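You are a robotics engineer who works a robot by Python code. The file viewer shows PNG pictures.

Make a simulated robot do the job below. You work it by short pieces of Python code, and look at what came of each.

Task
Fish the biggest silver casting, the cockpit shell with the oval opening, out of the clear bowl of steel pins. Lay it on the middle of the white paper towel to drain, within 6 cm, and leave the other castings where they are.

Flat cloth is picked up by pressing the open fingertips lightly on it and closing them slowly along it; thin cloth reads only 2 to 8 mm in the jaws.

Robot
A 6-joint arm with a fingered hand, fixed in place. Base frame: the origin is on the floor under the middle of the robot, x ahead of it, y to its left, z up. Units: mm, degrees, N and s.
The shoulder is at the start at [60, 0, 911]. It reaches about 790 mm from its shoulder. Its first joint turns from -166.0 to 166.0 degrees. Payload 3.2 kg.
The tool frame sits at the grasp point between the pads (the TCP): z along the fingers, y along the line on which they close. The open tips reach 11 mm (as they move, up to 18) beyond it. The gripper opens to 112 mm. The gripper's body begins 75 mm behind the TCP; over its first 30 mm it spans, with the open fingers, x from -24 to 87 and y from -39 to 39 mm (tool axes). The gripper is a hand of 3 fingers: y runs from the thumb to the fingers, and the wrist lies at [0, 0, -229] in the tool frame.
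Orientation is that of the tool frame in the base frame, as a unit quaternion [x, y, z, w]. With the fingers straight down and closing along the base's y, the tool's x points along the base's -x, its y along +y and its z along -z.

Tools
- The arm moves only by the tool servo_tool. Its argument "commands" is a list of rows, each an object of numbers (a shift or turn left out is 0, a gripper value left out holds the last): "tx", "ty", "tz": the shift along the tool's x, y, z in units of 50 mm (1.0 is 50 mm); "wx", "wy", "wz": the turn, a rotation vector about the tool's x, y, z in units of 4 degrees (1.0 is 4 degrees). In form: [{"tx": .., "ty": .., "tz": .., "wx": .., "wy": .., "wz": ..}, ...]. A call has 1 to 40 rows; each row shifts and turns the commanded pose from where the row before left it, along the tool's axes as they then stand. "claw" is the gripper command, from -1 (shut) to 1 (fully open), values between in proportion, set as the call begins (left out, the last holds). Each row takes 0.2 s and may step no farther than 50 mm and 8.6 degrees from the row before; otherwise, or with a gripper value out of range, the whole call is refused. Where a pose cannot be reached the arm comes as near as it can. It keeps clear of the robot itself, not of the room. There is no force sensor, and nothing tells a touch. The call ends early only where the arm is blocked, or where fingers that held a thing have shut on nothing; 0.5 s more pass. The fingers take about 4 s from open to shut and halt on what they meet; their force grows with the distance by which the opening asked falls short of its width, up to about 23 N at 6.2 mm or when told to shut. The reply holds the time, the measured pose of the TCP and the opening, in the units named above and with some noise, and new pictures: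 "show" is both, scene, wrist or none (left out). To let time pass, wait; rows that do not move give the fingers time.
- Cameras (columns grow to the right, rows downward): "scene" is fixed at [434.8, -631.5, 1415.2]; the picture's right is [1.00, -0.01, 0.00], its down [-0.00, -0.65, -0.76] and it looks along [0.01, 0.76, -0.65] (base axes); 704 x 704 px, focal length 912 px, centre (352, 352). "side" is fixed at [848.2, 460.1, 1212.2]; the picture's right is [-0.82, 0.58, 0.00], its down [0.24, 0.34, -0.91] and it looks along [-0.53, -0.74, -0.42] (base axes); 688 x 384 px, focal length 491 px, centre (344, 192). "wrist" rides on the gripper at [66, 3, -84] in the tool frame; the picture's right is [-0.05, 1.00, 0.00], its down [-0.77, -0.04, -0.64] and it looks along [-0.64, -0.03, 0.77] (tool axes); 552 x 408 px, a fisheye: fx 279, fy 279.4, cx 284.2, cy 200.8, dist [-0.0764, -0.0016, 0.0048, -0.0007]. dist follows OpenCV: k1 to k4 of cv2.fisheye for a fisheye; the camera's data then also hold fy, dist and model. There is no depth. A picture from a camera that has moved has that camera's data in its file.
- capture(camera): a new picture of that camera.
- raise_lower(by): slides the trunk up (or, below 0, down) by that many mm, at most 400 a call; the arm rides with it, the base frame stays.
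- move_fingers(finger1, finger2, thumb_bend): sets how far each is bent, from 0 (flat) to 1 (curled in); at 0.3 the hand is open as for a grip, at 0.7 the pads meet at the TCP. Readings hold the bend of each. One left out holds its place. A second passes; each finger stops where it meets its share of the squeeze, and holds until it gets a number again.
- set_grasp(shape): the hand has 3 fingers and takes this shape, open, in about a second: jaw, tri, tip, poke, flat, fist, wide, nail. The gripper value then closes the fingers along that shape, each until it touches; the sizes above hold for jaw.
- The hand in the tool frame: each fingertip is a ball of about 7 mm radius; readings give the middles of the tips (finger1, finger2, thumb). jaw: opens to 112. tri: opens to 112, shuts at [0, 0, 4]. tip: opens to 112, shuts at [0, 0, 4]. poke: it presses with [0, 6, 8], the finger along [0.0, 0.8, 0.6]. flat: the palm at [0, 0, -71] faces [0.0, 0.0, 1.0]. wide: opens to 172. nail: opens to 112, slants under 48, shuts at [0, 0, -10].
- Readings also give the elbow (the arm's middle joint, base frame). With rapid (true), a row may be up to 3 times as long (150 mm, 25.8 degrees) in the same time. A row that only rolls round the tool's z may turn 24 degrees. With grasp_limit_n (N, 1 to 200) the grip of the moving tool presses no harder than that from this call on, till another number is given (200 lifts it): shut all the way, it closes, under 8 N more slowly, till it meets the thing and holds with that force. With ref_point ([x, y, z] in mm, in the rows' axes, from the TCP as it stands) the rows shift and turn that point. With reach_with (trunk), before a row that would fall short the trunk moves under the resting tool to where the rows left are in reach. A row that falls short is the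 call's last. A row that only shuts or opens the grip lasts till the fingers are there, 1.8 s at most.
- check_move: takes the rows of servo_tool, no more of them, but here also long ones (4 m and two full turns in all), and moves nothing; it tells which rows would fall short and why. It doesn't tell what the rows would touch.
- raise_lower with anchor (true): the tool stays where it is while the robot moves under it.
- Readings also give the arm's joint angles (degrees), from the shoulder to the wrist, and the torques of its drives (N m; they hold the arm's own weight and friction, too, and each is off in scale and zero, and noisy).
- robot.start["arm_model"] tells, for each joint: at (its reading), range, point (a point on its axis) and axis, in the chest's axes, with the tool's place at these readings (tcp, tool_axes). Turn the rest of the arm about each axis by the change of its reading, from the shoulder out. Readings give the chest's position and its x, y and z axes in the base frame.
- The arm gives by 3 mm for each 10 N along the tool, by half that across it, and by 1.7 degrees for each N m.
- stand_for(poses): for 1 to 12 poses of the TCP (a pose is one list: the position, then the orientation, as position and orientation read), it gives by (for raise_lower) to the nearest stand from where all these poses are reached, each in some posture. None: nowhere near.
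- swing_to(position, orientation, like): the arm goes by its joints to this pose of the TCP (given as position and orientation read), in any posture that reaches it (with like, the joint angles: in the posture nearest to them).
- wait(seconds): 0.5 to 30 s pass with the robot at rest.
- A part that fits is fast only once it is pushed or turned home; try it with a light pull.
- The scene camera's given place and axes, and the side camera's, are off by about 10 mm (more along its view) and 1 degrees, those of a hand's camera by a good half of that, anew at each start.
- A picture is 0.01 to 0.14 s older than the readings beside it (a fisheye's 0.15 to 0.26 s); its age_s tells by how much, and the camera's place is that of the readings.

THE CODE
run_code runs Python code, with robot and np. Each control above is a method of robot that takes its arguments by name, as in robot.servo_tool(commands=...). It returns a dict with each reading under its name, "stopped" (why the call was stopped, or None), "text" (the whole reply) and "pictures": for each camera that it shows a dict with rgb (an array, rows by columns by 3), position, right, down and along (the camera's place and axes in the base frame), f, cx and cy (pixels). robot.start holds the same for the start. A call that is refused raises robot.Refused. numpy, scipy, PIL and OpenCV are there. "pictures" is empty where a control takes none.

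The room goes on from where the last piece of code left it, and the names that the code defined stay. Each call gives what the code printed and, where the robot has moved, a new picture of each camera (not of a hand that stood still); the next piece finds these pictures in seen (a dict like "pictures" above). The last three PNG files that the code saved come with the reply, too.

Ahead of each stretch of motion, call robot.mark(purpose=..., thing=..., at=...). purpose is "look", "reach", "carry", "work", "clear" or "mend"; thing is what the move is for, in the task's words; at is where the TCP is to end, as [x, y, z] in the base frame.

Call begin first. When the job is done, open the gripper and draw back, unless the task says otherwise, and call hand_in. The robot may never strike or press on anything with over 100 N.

Request:
begin()

```text
The code runs in /workdir/runs/start0.
clock: 0.0
position: [297.7, -242.2, 1093.4]
orientation: [0.0, 1.0, -0.001, 0.001]
width: 111.8
shape: jaw
bend: [0.3, 0.3, 0.3]
fingertips: [[9.8, 62.3, 5.1], [-10.2, 62.8, 4.9], [0.2, -63.3, 4.3]]
joint angles: [45.5, 16.0, 0.0, 50.1, -117.6, -150.8, 106.8]
joint torques: [0.68, -8.82, -0.85, -2.85, -0.02, -0.06, 0.02]
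elbow: [139.2, -80.8, 1183.9]
trunk travel left (down, up): [-394.0, 196.0]
chest position: [-0.4, 1.0, 910.7]
chest axes: [[1.0, -0.0002, 0.0], [0.0002, 1.0, 0.0], [0.0, 0.0, 1.0]]
at 0 s; pictures: scene, wrist, side
```

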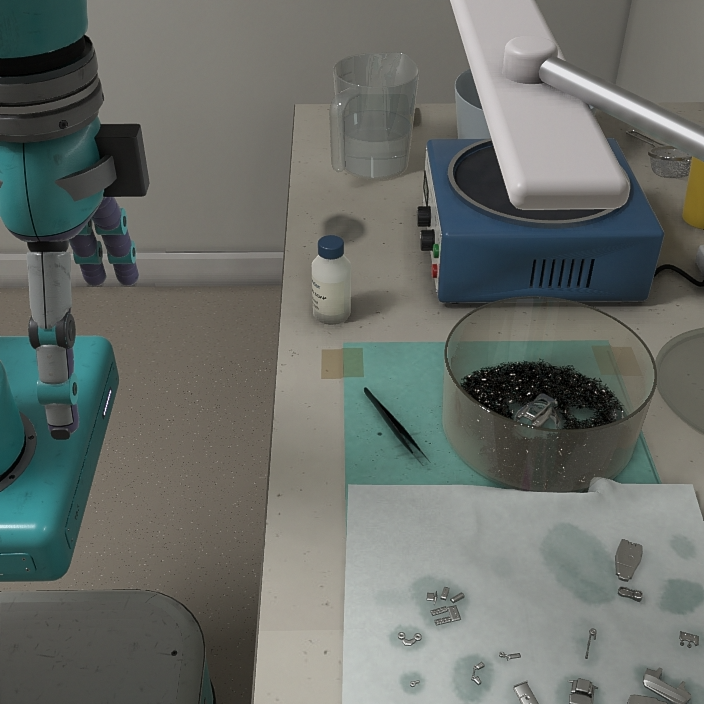

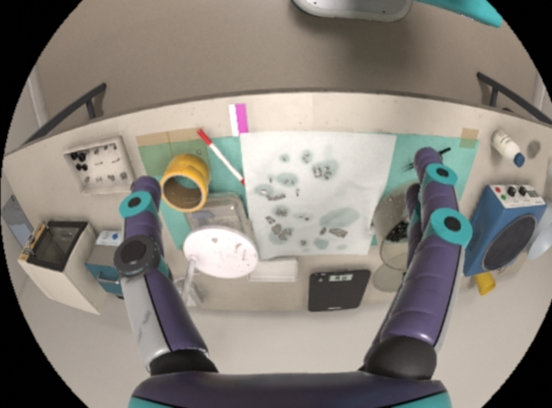

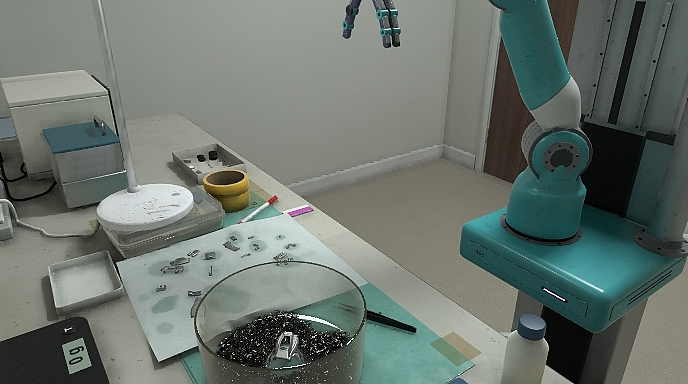

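```python
from PIL import Image
import cv2, os
S=robot.start
print({k:v for k,v in S.items() if k not in('pictures','text')})
for k,p in S['pictures'].items():
    print(k,{a:b for a,b in p.items() if a!='rgb'})
def crop(p,box,s,name):
    im=Image.fromarray(p['rgb']).crop(box)
    im=im.resize((int(im.width*s),int(im.height*s)),Image.BICUBIC); im.save(name)
P=S['pictures']
crop(P['scene'],(430,280,680,510),4,'a.png')
crop(P['side'],(180,240,380,384),5,'b.png')
crop(P['wrist'],(100,60,552,360),2.6,'c.png')
```

```text
{'stopped': None, 'clock': 0.0, 'position': [297.7, -242.2, 1093.4], 'orientation': [0.0, 1.0, -0.001, 0.001], 'width': 111.8, 'shape': 'jaw', 'bend': [0.3, 0.3, 0.3], 'fingertips': [[9.8, 62.3, 5.1], [-10.2, 62.8, 4.9], [0.2, -63.3, 4.3]], 'joint angles': [45.5, 16.0, 0.0, 50.1, -117.6, -150.8, 106.8], 'joint torques': [0.68, -8.82, -0.85, -2.85, -0.02, -0.06, 0.02], 'elbow': [139.2, -80.8, 1183.9], 'trunk travel left (down, up)': [-394.0, 196.0], 'chest position': [-0.4, 1.0, 910.7], 'chest axes': [[1.0, -0.0002, 0.0], [0.0002, 1.0, 0.0], [0.0, 0.0, 1.0]], 'arm_model': {'at': [45.51, 15.98, 0.0, 50.11, -117.64, -150.75, 106.84], 'range': [[-164.0, 164.0], [-84.0, 118.0], [0.0, 0.0], [2.0, 147.0], [-164.0, 164.0], [-164.0, 164.0], [-172.0, 172.0]], 'point': [[60.0, 0.0, -152.2], [60.0, 0.0, 0.1], [77.2, -17.4, 85.4], [140.0, -81.4, 275.1], [183.9, -126.1, 339.9], [297.7, -241.9, 411.9], [297.7, -242.1, 341.9]], 'axis': [[0.0, 0.0, -1.0], [0.7134, 0.7007, 0.0], [0.0, 0.0, 0.0], [0.7134, 0.7007, 0.0], [0.6407, -0.6522, 0.4052], [0.2516, -0.8295, -0.4986], [-0.0002, -0.0019, -1.0]], 'slides': [False, False, False, False, False, False, False], 'tcp': [297.6, -242.4, 183.2], 'tool_axes': [[-1.0, -0.001, 0.0002], [-0.001, 1.0, -0.0019], [-0.0002, -0.0019, -1.0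]]}}
scene {'position': array([ 434.8, -631.5, 1415.2]), 'right': array([ 1.    , -0.0068,  0.    ]), 'down': array([-0.0044, -0.6467, -0.7627]), 'along': array([ 0.0052,  0.7627, -0.6467]), 'f': 912.2, 'cx': 352.0, 'cy': 352.0, 'age_s': 0.084}
wrist {'position': array([ 230.3, -238.9, 1178.8]), 'right': array([ 0.0449,  0.9989, -0.0014]), 'down': array([ 0.7715, -0.0338,  0.6354]), 'along': array([ 0.6347, -0.0295, -0.7722]), 'f': 279.0, 'cx': 284.2, 'cy': 200.8, 'fy': 279.4, 'dist': array([-0.0764, -0.0016,  0.0048, -0.0007]), 'model': 'fisheye', 'age_s': 0.172}
side {'position': array([ 848.2,  460.1, 1212.2]), 'right': array([-0.8159,  0.5782,  0.    ]), 'down': array([ 0.2401,  0.3389, -0.9097]), 'along': array([-0.5259, -0.7422, -0.4153]), 'f': 490.6, 'cx': 344.0, 'cy': 192.0, 'age_s': 0.083}
at 0 s; pictures: a.png, b.png, c.png
```

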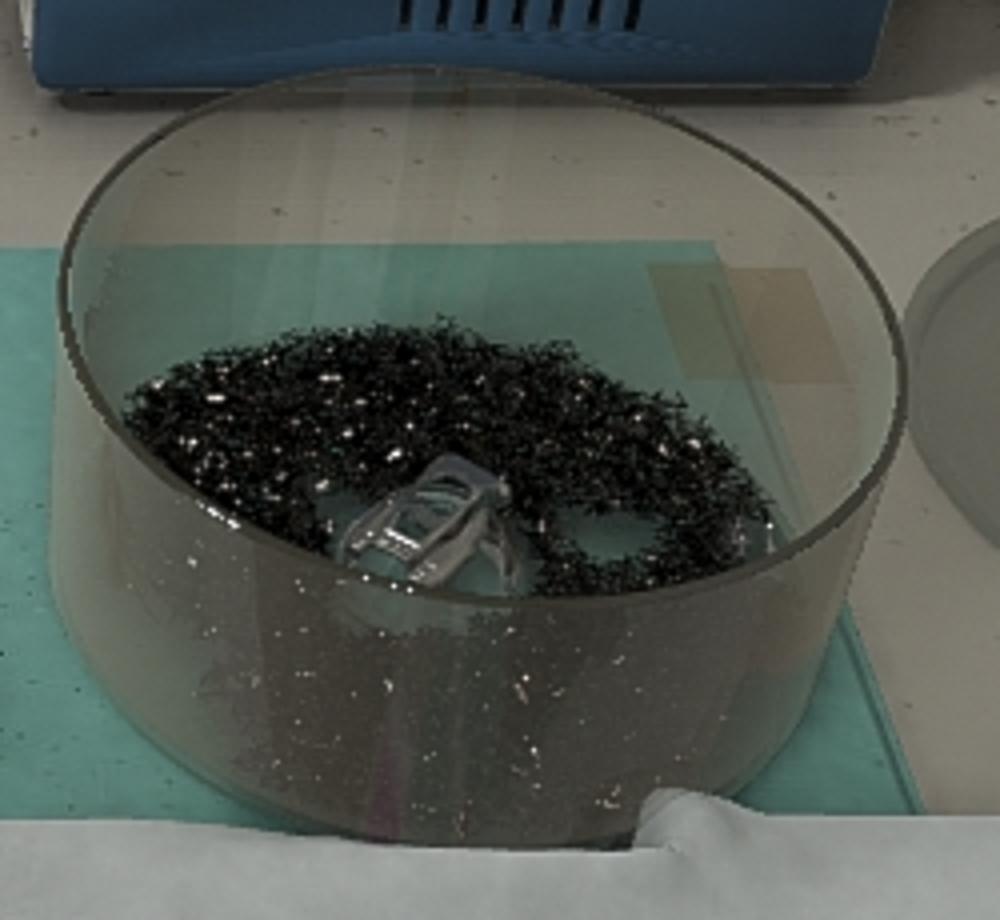

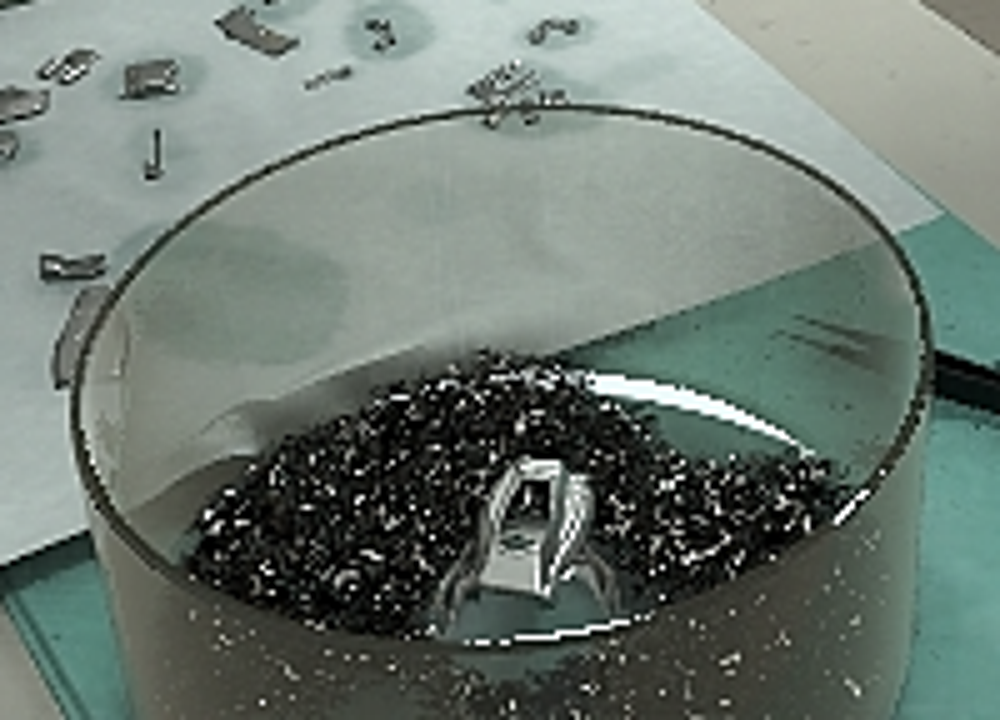

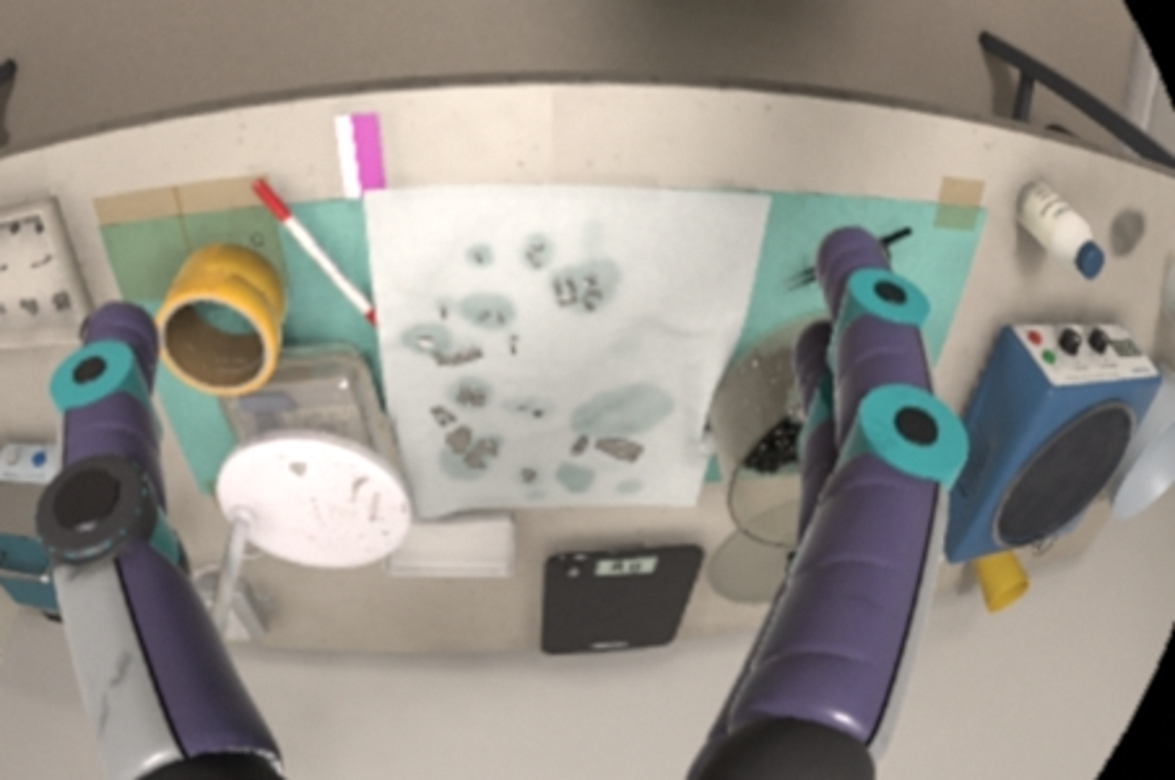

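```python
def ray(p,u,v):
    if p.get('model')=='fisheye':
        K=np.array([[p['f'],0,p['cx']],[0,p['fy'],p['cy']],[0,0,1.]])
        xd=(u-p['cx'])/p['f']; yd=(v-p['cy'])/p['fy']; td=np.hypot(xd,yd); t=td; k=p['dist']
        for _ in range(30):
            t=td/(1+k[0]*t**2+k[1]*t**4+k[2]*t**6+k[3]*t**8)
        d=np.array([np.sin(t)*xd/td,np.sin(t)*yd/td,np.cos(t)])
    else:
        d=np.array([(u-p['cx'])/p['f'],(v-p['cy'])/p['f'],1])
    w=d[0]*p['right']+d[1]*p['down']+d[2]*p['along']
    return np.array(p['position'],float),w/np.linalg.norm(w)
def proj(p,X):
    X=np.atleast_2d(np.array(X,float))-p['position']
    c=np.stack([X@p['right'],X@p['down'],X@p['along']],1)
    if p.get('model')=='fisheye':
        r=np.hypot(c[:,0],c[:,1]); t=np.arctan2(r,c[:,2]); k=p['dist']
        td=t*(1+k[0]*t**2+k[1]*t**4+k[2]*t**6+k[3]*t**8)
        return np.stack([p['cx']+p['f']*td*c[:,0]/r,p['cy']+p['fy']*td*c[:,1]/r],1)
    return np.stack([p['cx']+p['f']*c[:,0]/c[:,2],p['cy']+p['f']*c[:,1]/c[:,2]],1)
def tri(*obs):
    A=np.zeros((3,3));b=np.zeros(3);rs=[]
    for p,u,v in obs:
        o,d=ray(p,u,v);M=np.eye(3)-np.outer(d,d);A+=M;b+=M@o;rs.append((o,M))
    X=np.linalg.solve(A,b)
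    return X.round(1),[round(float(np.linalg.norm(M@(X-o))),1) for o,M in rs]
def onz(p,u,v,z):
    o,d=ray(p,u,v);return (o+d*(z-o[2])/d[2]).round(1)
sc,sd,wr=P['scene'],P['side'],P['wrist']
W=lambda x,y:(wr,100+x/2.6,60+y/2.6)
print('towel corner',tri((sc,348,485),(sd,369,283),W(770,196)))
print('tweezer end',tri((sc,365,389),(sd,415,330),W(908,232)))
print('cap',tri((sc,331,241),(sd,532,321),W(1092,260)))
print('shell',tri((sc,538,410),(sd,286,345)))
print('flat casting',tri((sc,630,594),(sd,194,293),W(580,447)))
print('rod',tri((sc,591,643),(sd,211,271)))
print('lamp base',tri((sd,145,203),W(315,497)))
print('lamp pole base',tri((sd,133,189),W(241,517)))
print('towel corner2',tri((sd,287,214),W(364,190)))
print('towel corner3',tri((sd,158,361),W(695,505),(sc,692,484)))
print('towel corner4',tri((sd,116,263),W(414,518)))
crop(sc,(330,470,704,704),3,'a.png')
crop(sd,(80,160,400,384),3.5,'b.png')
crop(wr,(120,200,380,408),4,'c.png')
```

```text
towel corner (array([436.5, -49.1, 754.4]), [1.6, 1.6, 0.6])
tweezer end (array([456.5,  78.6, 758.9]), [3.7, 1.8, 2.3])
cap (array([418.4, 220.4, 849.7]), [4.2, 0.6, 4.3])
shell (array([627.2,  25.2, 780.4]), [2.0, 2.0])
flat casting (array([ 674.4, -175.6,  756.9]), [0.7, 4.7, 4.4])
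rod (array([ 632.1, -222.2,  757.9]), [1.1, 1.1])
lamp base (array([ 673.7, -397.6,  815.5]), [11.7, 11.7])
lamp pole base (array([ 681.3, -460.9,  826. ]), [6.3, 6.3])
towel corner2 (array([ 429.1, -324.9,  758.5]), [3.7, 3.7])
towel corner3 (array([761.4, -57.9, 760.2]), [5.8, 5.4, 2.5])
towel corner4 (array([ 755. , -324.6,  762.7]), [3.3, 3.3])
at 0 s; pictures: a.png, b.png, c.png
```

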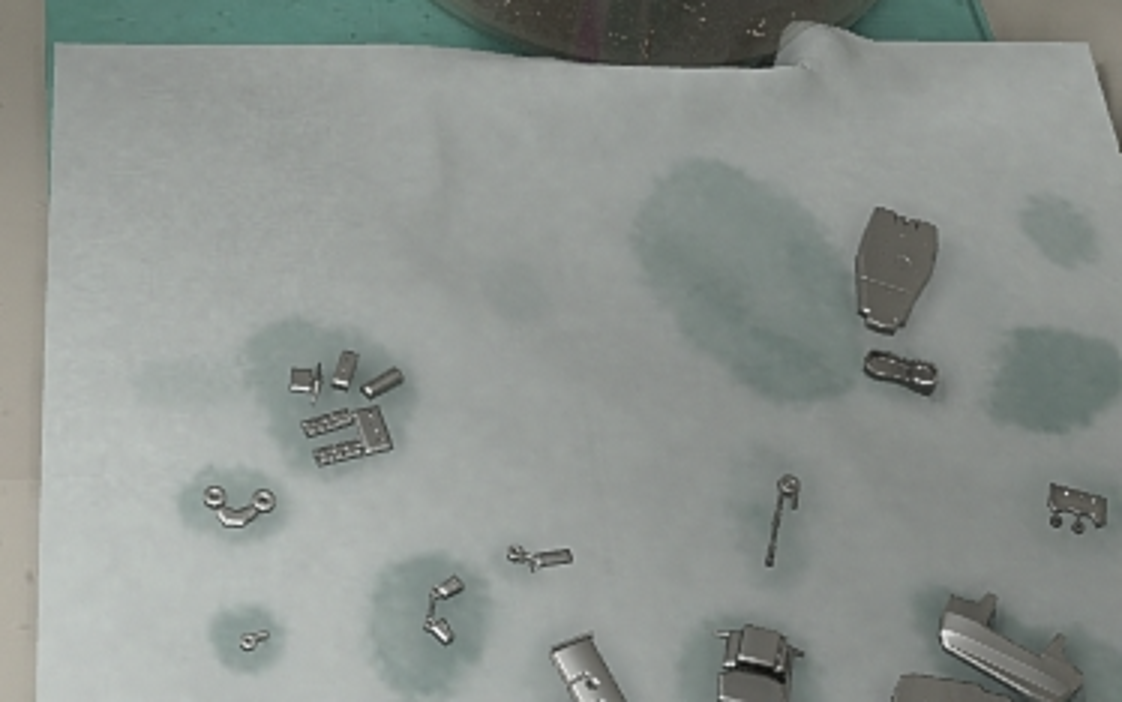

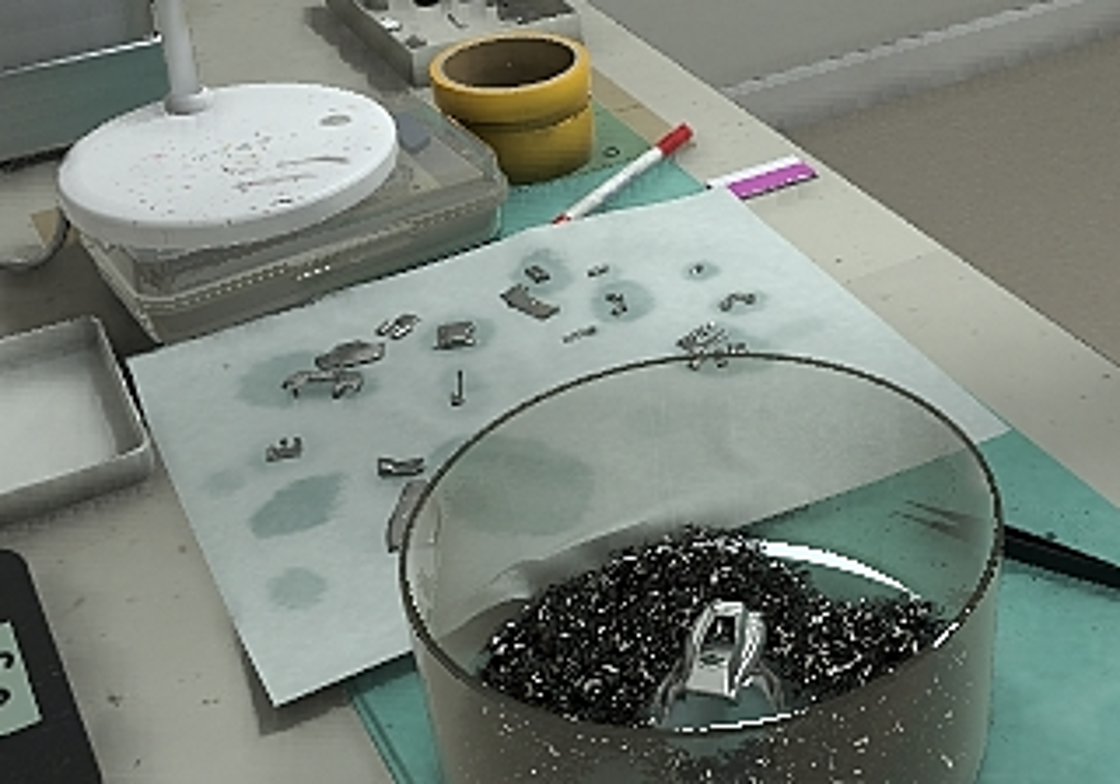

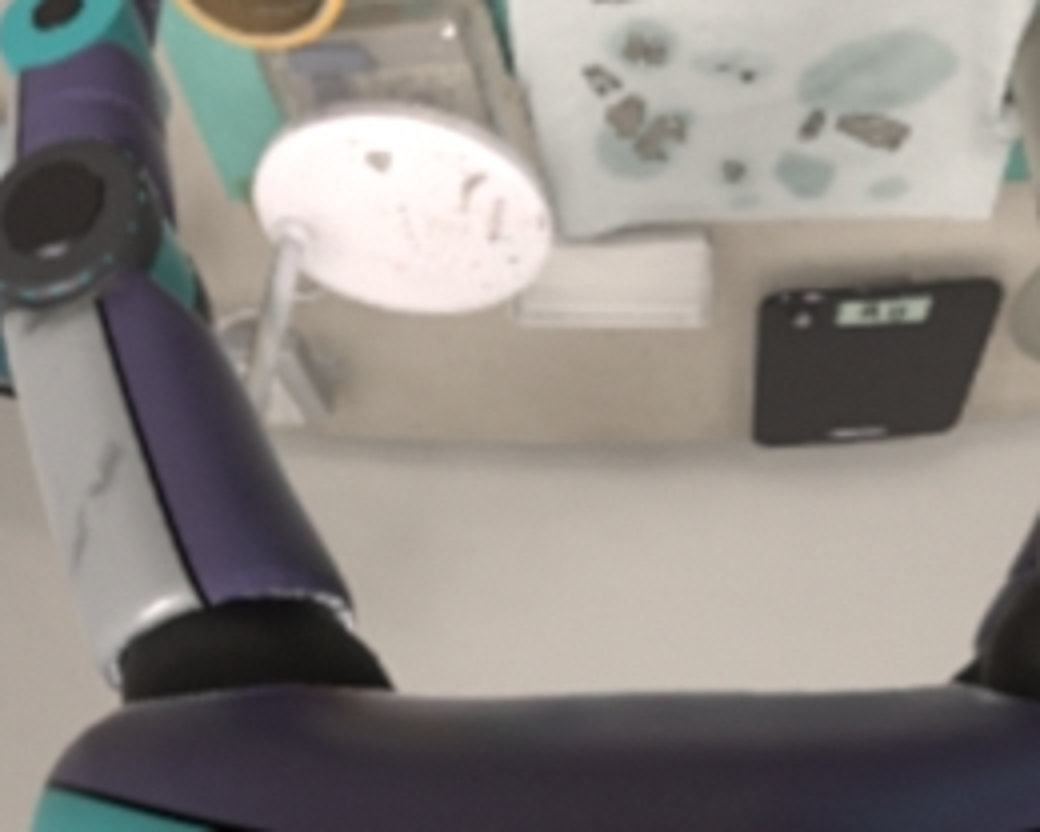

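```python
crop(sc,(420,0,704,240),4,'a.png')
crop(sd,(60,0,200,220),5,'b.png')
for z in (826,900,1000,1100,1200,1250,1300):
    X=[681,-461,z]; print(z,proj(sd,X).round(),proj(wr,X).round(),proj(sc,X).round())
for z in (1150,1200,1250,1300):
    print(z,onz(sc,570,200,z),onz(sc,530,60,z),onz(sc,495,0,z),onz(sc,704,140,z))
```

```text
826 [[135. 191.]] [[191. 261.]] [[788. 954.]]
900 [[128. 155.]] [[184. 289.]] [[833. 905.]]
1000 [[118. 101.]] [[175. 332.]] [[911. 820.]]
1100 [[106.  42.]] [[167. 379.]] [[1019.  703.]]
1200 [[ 94. -24.]] [[161. 426.]] [[1178.  530.]]
1250 [[ 87. -59.]] [[160. 448.]] [[1291.  408.]]
1300 [[ 80. -96.]] [[159. 469.]] [[1438.  248.]]
1150 [ 559.8 -188.1 1150. ] [ 567.7    6.5 1150. ] [ 558.   129.5 1150. ] [ 656.3 -117.2 1150. ]
1200 [ 536.2 -271.7 1200. ] [ 542.6 -113.8 1200. ] [ 534.7  -14.  1200. ] [ 614.5 -214.2 1200. ]
1250 [ 512.7 -355.3 1250. ] [ 517.6 -234.1 1250. ] [ 511.5 -157.5 1250. ] [ 572.8 -311.1 1250. ]
1300 [ 489.1 -438.9 1300. ] [ 492.5 -354.4 1300. ] [ 488.3 -300.9 1300. ] [ 531.  -408.1 1300. ]
at 0 s; pictures: a.png, b.png
```

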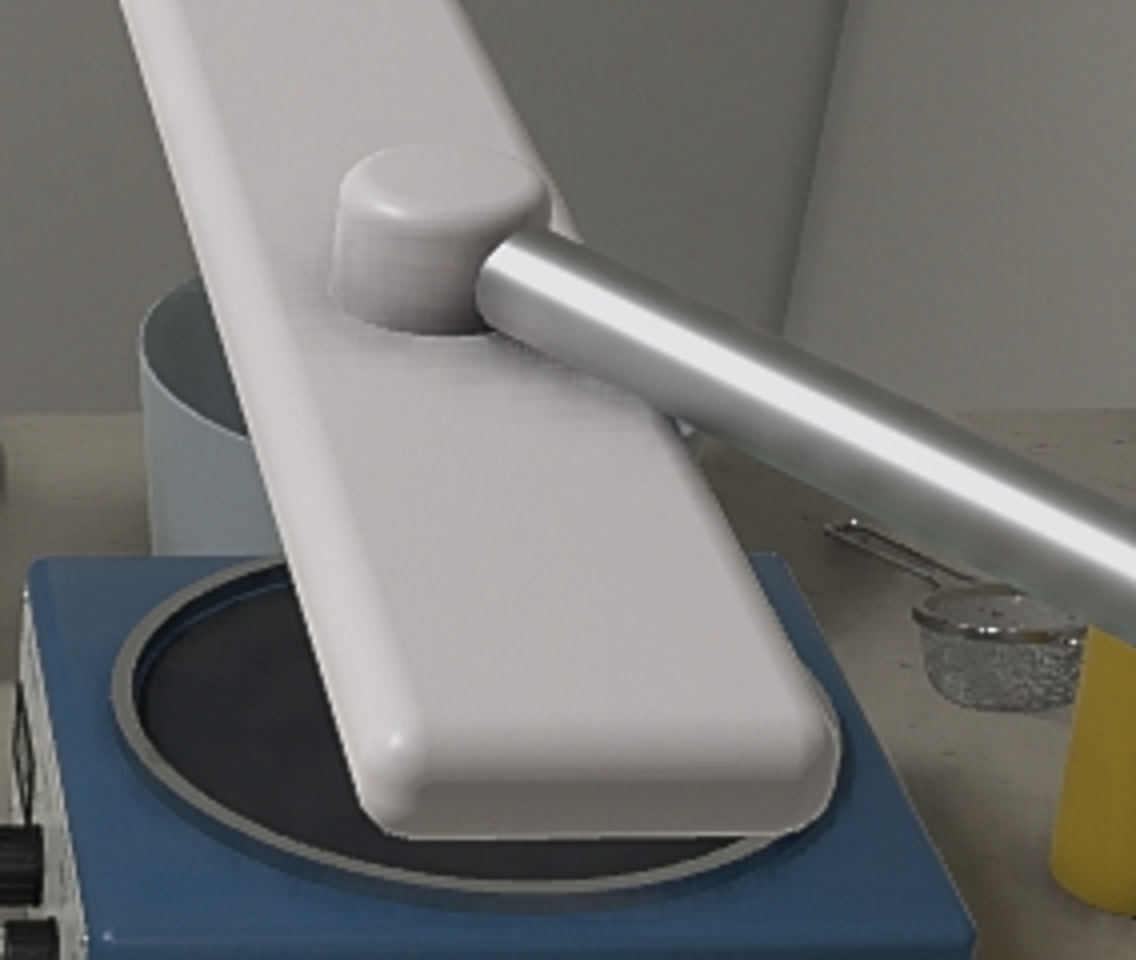

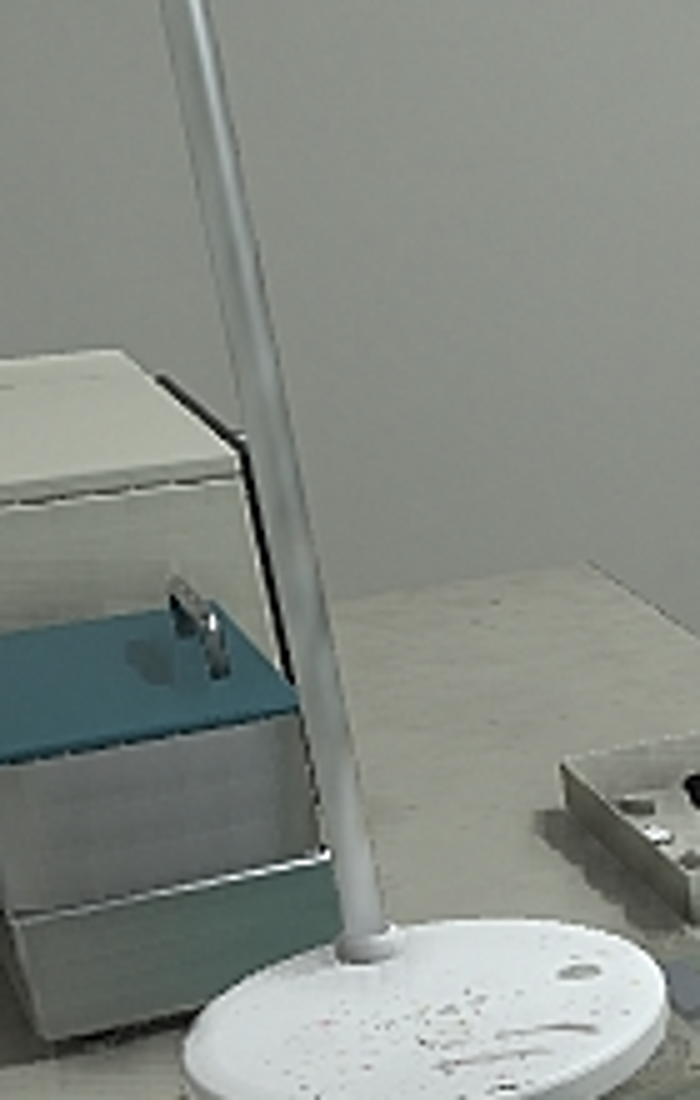

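```python
from scipy.optimize import least_squares
rs=[(430+x/4,280+y/4) for x,y in [(63,290),(85,210),(150,140),(250,88),(410,64),(560,82),(700,132),(820,215),(885,300),(903,390),(875,480),(780,558),(650,595),(520,601),(350,577),(220,520),(110,425)]]
rd=[(180+x/5,240+y/5) for x,y in [(75,410),(110,300),(200,210),(350,138),(540,107),(700,124),(830,190),(910,280),(928,360),(900,450),(800,550),(650,618),(480,643),(300,622),(170,565),(95,485)]]
def res(q):
    return [np.hypot(*(onz(p,u,v,q[2])[:2]-q[:2]))-q[3] for p,L in((sc,rs),(sd,rd)) for u,v in L]
def onz(p,u,v,z):
    o,d=ray(p,u,v);return (o+d*(z-o[2])/d[2])
r=least_squares(res,[630,20,850,95]);print(r.x.round(1),np.round(r.fun,1))
def avg(cam,n=8):
    ps=[robot.capture(camera=cam)['pictures'][cam] for _ in range(n)]
    p=dict(ps[-1]);p['rgb']=np.mean([q['rgb'] for q in ps],0).round().astype(np.uint8)
    for k in('position','right','down','along'): p[k]=np.mean([q[k] for q in ps],0)
    return p
sc=avg('scene');sd=avg('side')
def crop(p,box,s,name,g=1):
    a=(255*(p['rgb']/255.)**g).astype(np.uint8)
    im=Image.fromarray(a).crop(box)
    im=im.resize((int(im.width*s),int(im.height*s)),Image.LANCZOS); im.save(name)
crop(sc,(495,375,585,455),11,'a.png',.7)
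crop(sd,(255,320,320,384),14,'b.png',.8)
```

```text
[631.2  30.4 844.3  99.3] [ 2.3  2.2  1.7  2.1  1.2 -0.6 -2.  -2.8 -2.5 -2.8 -1.9 -2.  -2.8 -2.6
  0.4  1.7  2.5  3.4  3.2  2.5  1.4  0.2 -0.6 -4.4 -3.4 -2.  -0.9 -0.1
  0.4  0.3  0.8  2.   3.1]
at 0 s; pictures: a.png, b.png
```

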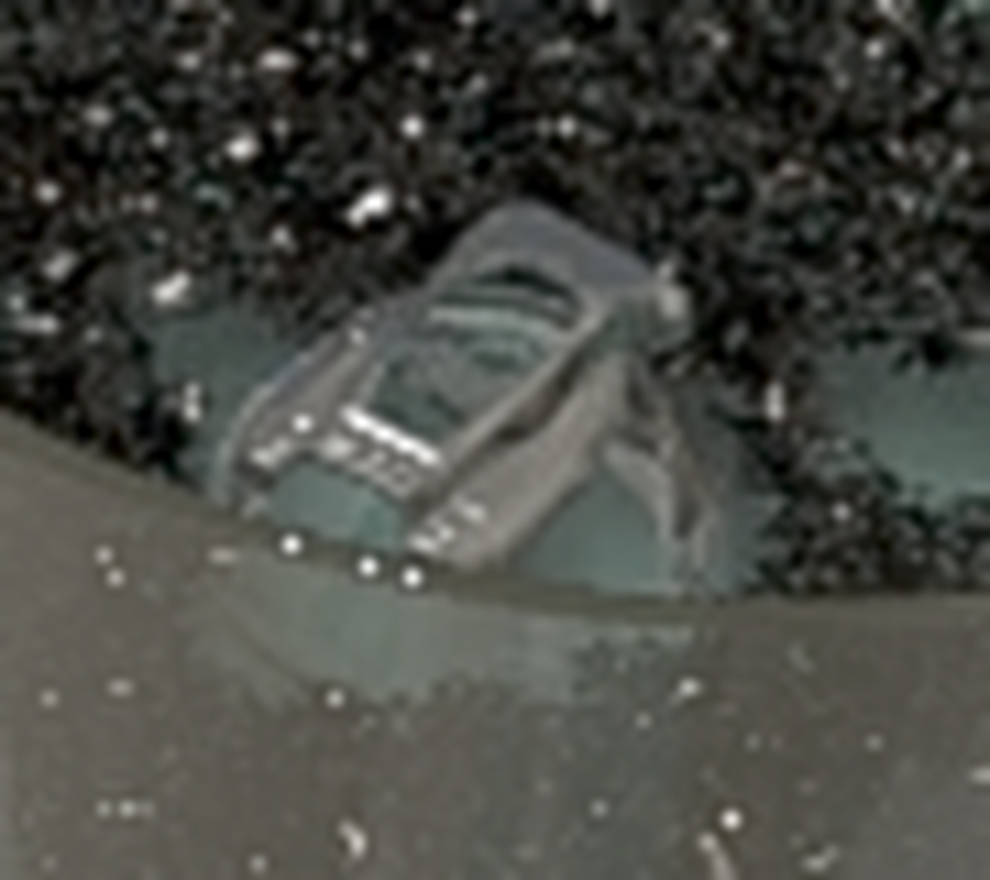

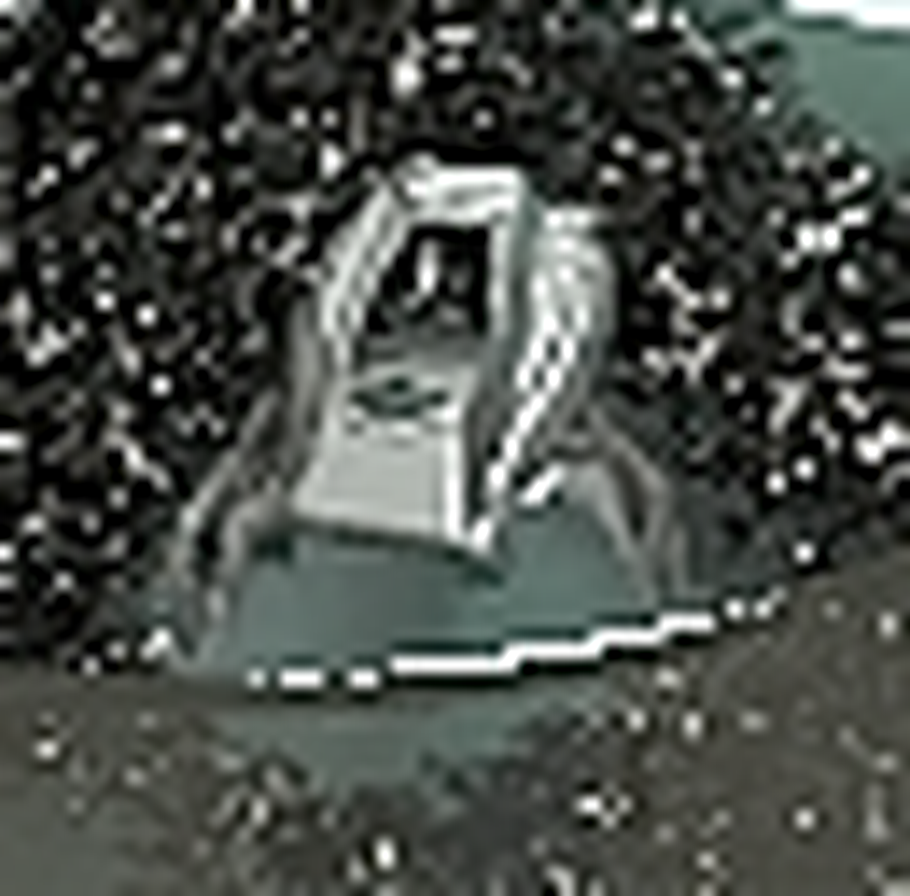

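```python
A=lambda x,y:(sc,495+x/11,375+y/11)
B=lambda x,y:(sd,255+x/14,320+y/14)
for n,a,b in [('barL',(345,410),(520,180)),('barR',(440,460),(415,172)),('noseL',(520,200),(460,540)),('noseR',(660,275),(295,510)),('footR',(700,590),(185,660)),('rearL',(262,455),(590,220))]:
    print(n,tri(A(*a),B(*b)))
from scipy.spatial.transform import Rotation as Rot
AM=S['arm_model']
def fk(q,chest=np.array([0,0,911.])):
    pts=np.array(AM['point'],float);ax=np.array(AM['axis'],float);t=np.array(AM['tcp'],float);R=np.array(AM['tool_axes']).T
    for i in range(7):
        if i==2: continue
        M=Rot.from_rotvec(ax[i]/np.linalg.norm(ax[i])*np.radians(q[i]-AM['at'][i])).as_matrix();o=pts[i].copy()
        pts[i+1:]=(pts[i+1:]-o)@M.T+o;ax[i+1:]=ax[i+1:]@M.T;t=M@(t-o)+o;R=M@R
    return t+chest,R,pts+chest
def ik(p,R,q0,chest=np.array([0,0,911.])):
    idx=[0,1,3,4,5,6];rg=np.array(AM['range'])[idx]
    def f(x):
        q=np.zeros(7);q[idx]=x;t,RR,_=fk(q,chest)
        return np.r_[t-p,300*Rot.from_matrix(RR@R.T).as_rotvec()]
    r=least_squares(f,np.clip(np.array(q0)[idx],rg[:,0]+.01,rg[:,1]-.01),bounds=(rg[:,0],rg[:,1]))
    q=np.zeros(7);q[idx]=r.x;return q,np.linalg.norm(r.fun)
R0=np.diag([-1.,1,-1])
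def ori(yaw,lean,az=0):
    # yaw about base z, then fingers lean toward azimuth az
    a=np.radians(az);axis=np.array([np.sin(a),-np.cos(a),0])
    return Rot.from_rotvec(axis*np.radians(lean)).as_matrix()@Rot.from_euler('z',yaw,degrees=True).as_matrix()@R0
print(ori(0,10)[:,2])
for yaw in(-120,-30,0,60):
  for lean in(5,10,15):
    q,e=ik(np.array([625,22,778.]),ori(yaw,lean),S['joint angles']);print(yaw,lean,q.round(),round(e,1),fk(q)[2][[3,5]].round().tolist())
```

```text
barL (array([613.2,  16. , 786.3]), [1.7, 1.7])
barR (array([620.6,   9.6, 786.4]), [1.6, 1.6])
noseL (array([636.3,  48.4, 781.3]), [3.1, 3.1])
noseR (array([647. ,  37.6, 782.1]), [2.7, 2.7])
footR (array([651.9,  22.9, 756. ]), [2.8, 2.8])
rearL (array([606.8,  17.3, 779.4]), [1.7, 1.7])
[ 0.17364818  0.         -0.98480775]
-120 5 [   6.   42.    0.   95. -135.  -28.  172.] 141.0 [[281.0, -24.0, 1109.0], [482.0, -46.0, 940.0]]
-120 10 [   5.   41.    0.   96. -135.  -25.  172.] 121.7 [[280.0, -21.0, 1111.0], [482.0, -39.0, 943.0]]
-120 15 [   4.   41.    0.   96. -136.  -21.  172.] 102.5 [[279.0, -17.0, 1113.0], [481.0, -32.0, 945.0]]
-30 5 [  -2.   65.    0.   33. -153.  -93.  150.] 0.0 [[342.0, 11.0, 1006.0], [605.0, 22.0, 1006.0]]
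-30 10 [  -2.   57.    0.   50. -160.  -75.  143.] 0.0 [[326.0, 11.0, 1045.0], [585.0, 22.0, 1003.0]]
-30 15 [  -2.   52.    0.   61. -164.  -61.  139.] 1.1 [[313.0, 11.0, 1068.0], [567.0, 21.0, 999.0]]
0 5 [  -2.   65.    0.   33. -153.  -93.  120.] 0.0 [[342.0, 11.0, 1006.0], [605.0, 22.0, 1006.0]]
0 10 [  -2.   57.    0.   50. -160.  -75.  113.] 0.0 [[326.0, 11.0, 1045.0], [585.0, 22.0, 1003.0]]
0 15 [  -2.   52.    0.   61. -164.  -61.  109.] 1.1 [[313.0, 11.0, 1068.0], [567.0, 21.0, 999.0]]
60 5 [  -2.   65.    0.   33. -153.  -93.   60.] 0.0 [[342.0, 11.0, 1006.0], [605.0, 22.0, 1006.0]]
60 10 [  -2.   57.    0.   50. -160.  -75.   53.] 0.0 [[326.0, 11.0, 1045.0], [585.0, 22.0, 1003.0]]
60 15 [  -2.   52.    0.   61. -164.  -61.   49.] 1.1 [[313.0, 11.0, 1068.0], [567.0, 21.0, 999.0]]
at 0 s; pictures: none, as the robot has not moved
```

```python
from scipy.spatial.transform import Slerp
from math import comb
cur={'p':np.array(S['position']),'R':Rot.from_quat(S['orientation']).as_matrix()}
def curve(ctrl,R1,n):
    C=np.array([cur['p']]+[np.array(c,float) for c in ctrl]);m=len(C)-1
    u=np.linspace(0,1,400);Bz=sum(comb(m,i)*((u**i*(1-u)**(m-i))[:,None])*C[i] for i in range(m+1))
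    L=np.r_[0,np.cumsum(np.linalg.norm(np.diff(Bz,axis=0),axis=1))];L/=max(L[-1],1e-9)
    t=np.arange(1,n+1)/n;s=t*t*(3-2*t)
    sl=Slerp([0,1],Rot.from_matrix([cur['R'],R1]))
    return [(np.array([np.interp(x,L,Bz[:,k]) for k in range(3)]),sl(x).as_matrix()) for x in s]
def rows(poses):
    p,R=cur['p'],cur['R'];out=[]
    for p1,R1 in poses:
        t=R.T@(p1-p)/50;w=np.degrees(Rot.from_matrix(R.T@R1).as_rotvec())/4
        out.append(dict(zip(('tx','ty','tz','wx','wy','wz'),map(float,np.r_[t,w]))));p,R=p1,R1
    return out
def go(poses,**k):
    r=robot.servo_tool(commands=rows(poses),**k);cur['p'],cur['R']=poses[-1];print(r['text']);return r
Rg=ori(51,6,-10)
G=np.array([625,23,785.])
H=G-Rg[:,2]*80
path=curve([(340,-130,930),(450,20,880),(610,22,925),H],Rg,22)
q=S['joint angles']
for p,R in path:
    q,e=ik(p,R,q);print(p.round(),q.round(),round(e,1),fk(q)[2][[3,5]].round().tolist())
print(robot.check_move(commands=rows(path+[(G,Rg)]))['text'])
```

```text
[ 298. -240. 1091.] [  45.   15.    0.   52. -120. -147.  104.] 0.0 [[137.0, -78.0, 1188.0], [298.0, -240.0, 1320.0]]
[ 300. -236. 1084.] [  44.   13.    0.   56. -125. -142.  100.] 0.0 [[133.0, -71.0, 1191.0], [299.0, -235.0, 1313.0]]
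[ 304. -227. 1073.] [  43.   11.    0.   62. -130. -135.   95.] 0.0 [[126.0, -62.0, 1195.0], [302.0, -226.0, 1302.0]]
[ 309. -216. 1059.] [  41.    9.    0.   69. -135. -127.   90.] 0.0 [[120.0, -52.0, 1198.0], [306.0, -215.0, 1287.0]]
[ 315. -202. 1042.] [  38.    7.    0.   75. -139. -120.   86.] 0.0 [[113.0, -42.0, 1201.0], [312.0, -200.0, 1271.0]]
[ 324. -186. 1024.] [  35.    5.    0.   82. -143. -113.   82.] 0.0 [[108.0, -34.0, 1203.0], [320.0, -183.0, 1253.0]]
[ 335. -167. 1005.] [  31.    4.    0.   87. -146. -106.   80.] 0.0 [[106.0, -28.0, 1204.0], [330.0, -163.0, 1234.0]]
[ 349. -146.  986.] [  27.    4.    0.   91. -149. -100.   79.] 0.0 [[107.0, -24.0, 1204.0], [342.0, -142.0, 1215.0]]
[ 366. -123.  969.] [  22.    4.    0.   94. -152.  -94.   78.] 0.0 [[113.0, -21.0, 1203.0], [357.0, -119.0, 1197.0]]
[ 385. -100.  952.] [  17.    6.    0.   95. -154.  -90.   78.] 0.0 [[124.0, -19.0, 1201.0], [375.0, -96.0, 1181.0]]
[407. -78. 938.] [  12.    9.    0.   95. -155.  -87.   78.] 0.0 [[140.0, -17.0, 1197.0], [396.0, -73.0, 1167.0]]
[432. -56. 927.] [   8.   13.    0.   92. -156.  -85.   78.] 0.0 [[161.0, -14.0, 1191.0], [419.0, -51.0, 1155.0]]
[459. -36. 918.] [   5.   18.    0.   87. -157.  -84.   78.] 0.0 [[184.0, -10.0, 1182.0], [444.0, -31.0, 1146.0]]
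[486. -19. 911.] [   2.   23.    0.   81. -157.  -85.   77.] 0.0 [[208.0, -5.0, 1169.0], [470.0, -14.0, 1139.0]]
[513.  -5. 905.] [  -0.   29.    0.   73. -156.  -88.   77.] 0.0 [[233.0, 0.0, 1153.0], [496.0, 0.0, 1133.0]]
[540.   6. 901.] [  -1.   35.    0.   63. -154.  -92.   77.] 0.0 [[257.0, 5.0, 1134.0], [521.0, 11.0, 1129.0]]
[564.  14. 897.] [  -2.   41.    0.   53. -152.  -97.   78.] 0.0 [[281.0, 9.0, 1110.0], [544.0, 19.0, 1125.0]]
[586.  19. 892.] [  -3.   49.    0.   40. -149. -104.   79.] 0.0 [[304.0, 12.0, 1081.0], [564.0, 24.0, 1120.0]]
[603.  23. 885.] [  -3.   57.    0.   24. -144. -113.   82.] 0.0 [[327.0, 14.0, 1042.0], [580.0, 27.0, 1113.0]]
[613.  24. 876.] [  -3.   64.    0.   14. -141. -119.   83.] 2.6 [[340.0, 15.0, 1013.0], [587.0, 28.0, 1102.0]]
[616.  24. 868.] [  -3.   64.    0.   14. -142. -118.   82.] 2.7 [[341.0, 15.0, 1008.0], [590.0, 28.0, 1094.0]]
[617.  24. 865.] [  -3.   65.    0.   14. -142. -117.   81.] 2.2 [[342.0, 15.0, 1007.0], [591.0, 29.0, 1091.0]]
every row is in reach
fingertips at the last pose, as now bent (base frame): [[570.0, 54.0, 774.0], [583.0, 70.0, 775.0], [673.0, -16.0, 787.0]]
at 0 s; pictures: scene, wrist, side
```

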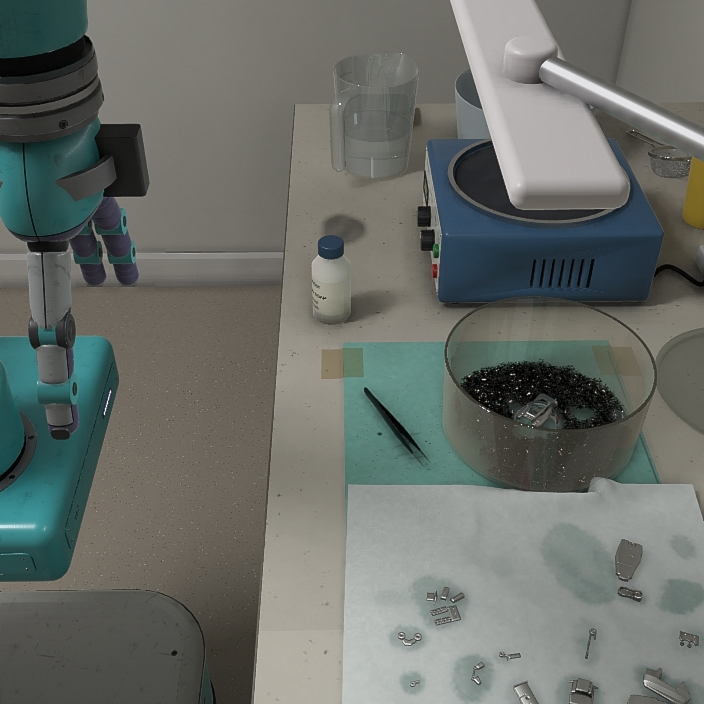

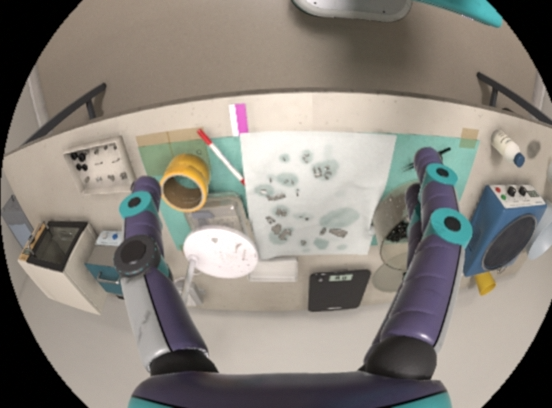

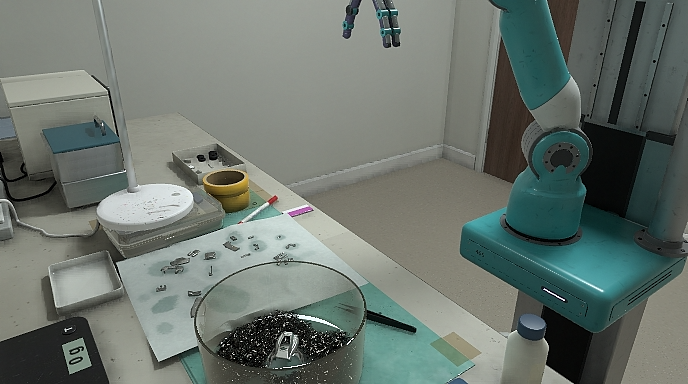

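```python
Rh=ori(51,9,0)
H=np.array([612,23,862.])
path=curve([(335,-120,930),(440,35,870),(605,23,930),H],Rh,22)
q=S['joint angles']
for p,R in path[10:]:
    q,e=ik(p,R,q);print(p.round(),q.round(),round(e,1),fk(q)[2][[5]].round().tolist())
c=robot.check_move(commands=rows(path));print(c['text'])
if 'every row is in reach' in c['text']:
    robot.mark(purpose='reach',thing='cockpit shell casting',at=[625,23,785])
    r=go(path,claw=0.0)
```

```text
[400. -71. 937.] [  12.    7.    0.   99. -156.  -83.   77.] 0.0 [[382.0, -66.0, 1165.0]]
[424. -49. 924.] [   7.   10.    0.   97. -158.  -80.   77.] 0.0 [[404.0, -44.0, 1152.0]]
[451. -29. 915.] [   4.   15.    0.   92. -158.  -79.   76.] 0.0 [[428.0, -25.0, 1143.0]]
[479. -12. 908.] [   1.   20.    0.   86. -158.  -79.   76.] 0.0 [[454.0, -8.0, 1136.0]]
[507.   2. 903.] [  -1.   26.    0.   79. -158.  -81.   75.] 0.0 [[480.0, 5.0, 1130.0]]
[535.  12. 900.] [  -2.   31.    0.   70. -157.  -84.   75.] 0.0 [[505.0, 14.0, 1127.0]]
[560.  18. 896.] [  -2.   37.    0.   61. -155.  -88.   74.] 0.0 [[528.0, 20.0, 1123.0]]
[582.  22. 891.] [  -3.   43.    0.   51. -153.  -92.   74.] 0.0 [[549.0, 23.0, 1118.0]]
[599.  23. 884.] [  -3.   48.    0.   43. -152.  -96.   73.] 0.0 [[565.0, 24.0, 1110.0]]
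[609.  23. 873.] [  -3.   51.    0.   39. -151.  -97.   72.] 0.0 [[574.0, 24.0, 1099.0]]
[612.  23. 865.] [  -3.   52.    0.   40. -152.  -95.   70.] 0.0 [[576.0, 23.0, 1091.0]]
[612.  23. 862.] [  -3.   52.    0.   40. -152.  -94.   70.] 0.0 [[576.0, 23.0, 1088.0]]
every row is in reach
fingertips at the last pose, as now bent (base frame): [[558.0, 54.0, 849.0], [570.0, 70.0, 851.0], [660.0, -17.0, 866.0]]
clock: 4.8
position: [610.0, 22.3, 862.7]
orientation: [-0.429, 0.9, -0.034, 0.071]
width: 55.6
shape: jaw
bend: [0.5, 0.5, 0.5]
fingertips: [[11.0, 34.0, 4.5], [-9.8, 34.5, 4.4], [-0.3, -35.5, 4.3]]
joint angles: [-2.5, 51.7, 0.0, 41.1, -152.4, -93.5, 69.5]
joint torques: [0.76, -15.57, -0.88, -3.33, -0.08, 0.08, -0.02]
elbow: [313.8, 10.5, 1066.5]
joints allow a turn about the tool's z of: [100.0, -240.0]
trunk travel left (down, up): [-394.0, 196.0]
chest position: [-0.5, 1.0, 910.7]
chest axes: [[1.0, 0.0, 0.0001], [0.0, 1.0, 0.0], [-0.0001, 0.0, 1.0]]
at 5 s; pictures: scene, wrist, side
```

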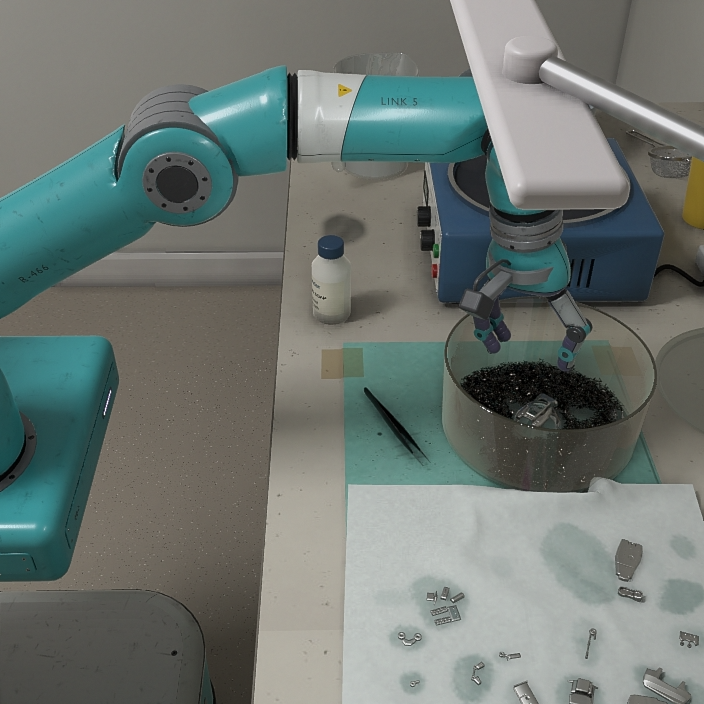

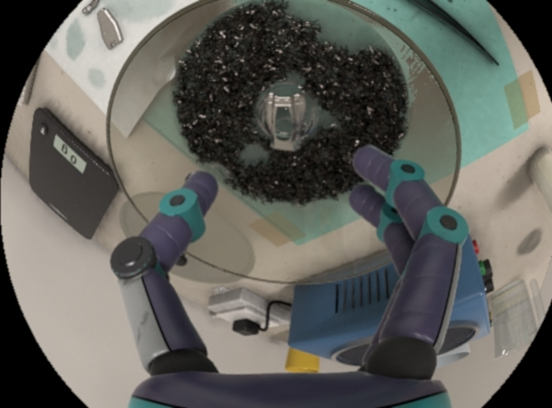

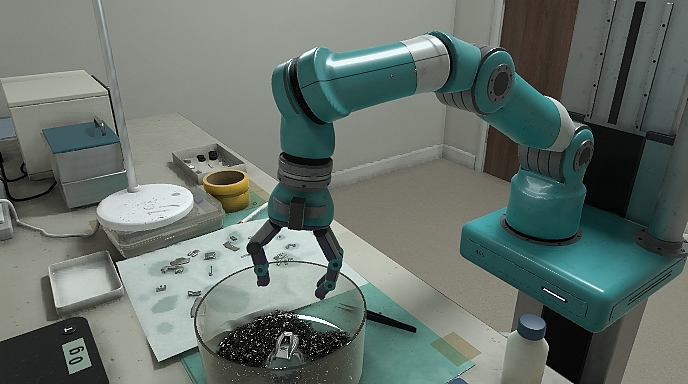

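```python
sc0,sd0=sc,sd
w1=avg('wrist',10);sc1=avg('scene');sd1=avg('side')
def state(n=8):
    rr=[robot.capture(camera='side') for _ in range(n)]
    return rr
print({k:v for k,v in w1.items() if k!='rgb'})
Rm=Rot.from_quat(r['orientation']).as_matrix();pm=np.array(r['position'])
T=np.array(r['fingertips'])@Rm.T+pm
print(T.round(1));print(proj(sc1,T).round(1),proj(sd1,T).round(1),proj(w1,T).round(1))
crop(w1,(235,65,335,165),10,'a.png',.75)
crop(sc1,(450,270,610,440),6,'b.png',.7)
crop(sd1,(230,230,360,384),7,'c.png',.7)
```

```text
{'position': array([553.5, -27. , 939. ]), 'right': array([-0.7371,  0.6657, -0.116 ]), 'down': array([0.4078, 0.5753, 0.709 ]), 'along': array([ 0.5388,  0.4753, -0.6956]), 'f': 279.0, 'cx': 284.2, 'cy': 200.8, 'fy': 279.4, 'dist': array([-0.0764, -0.0016,  0.0048, -0.0007]), 'model': 'fisheye', 'age_s': 0.187}
[[5.778e+02 3.520e+01 8.530e+02]
 [5.903e+02 5.160e+01 8.551e+02]
 [6.381e+02 2.000e-01 8.628e+02]]
[[496.7 348.9]
 [507.7 336.2]
 [568.1 364.9]] [[323.7 287.3]
 [322.5 296. ]
 [266.3 283.7]] [[370.9 161.1]
 [365.6 202.6]
 [199.  191.5]]
at 5 s; pictures: a.png, b.png, c.png
```

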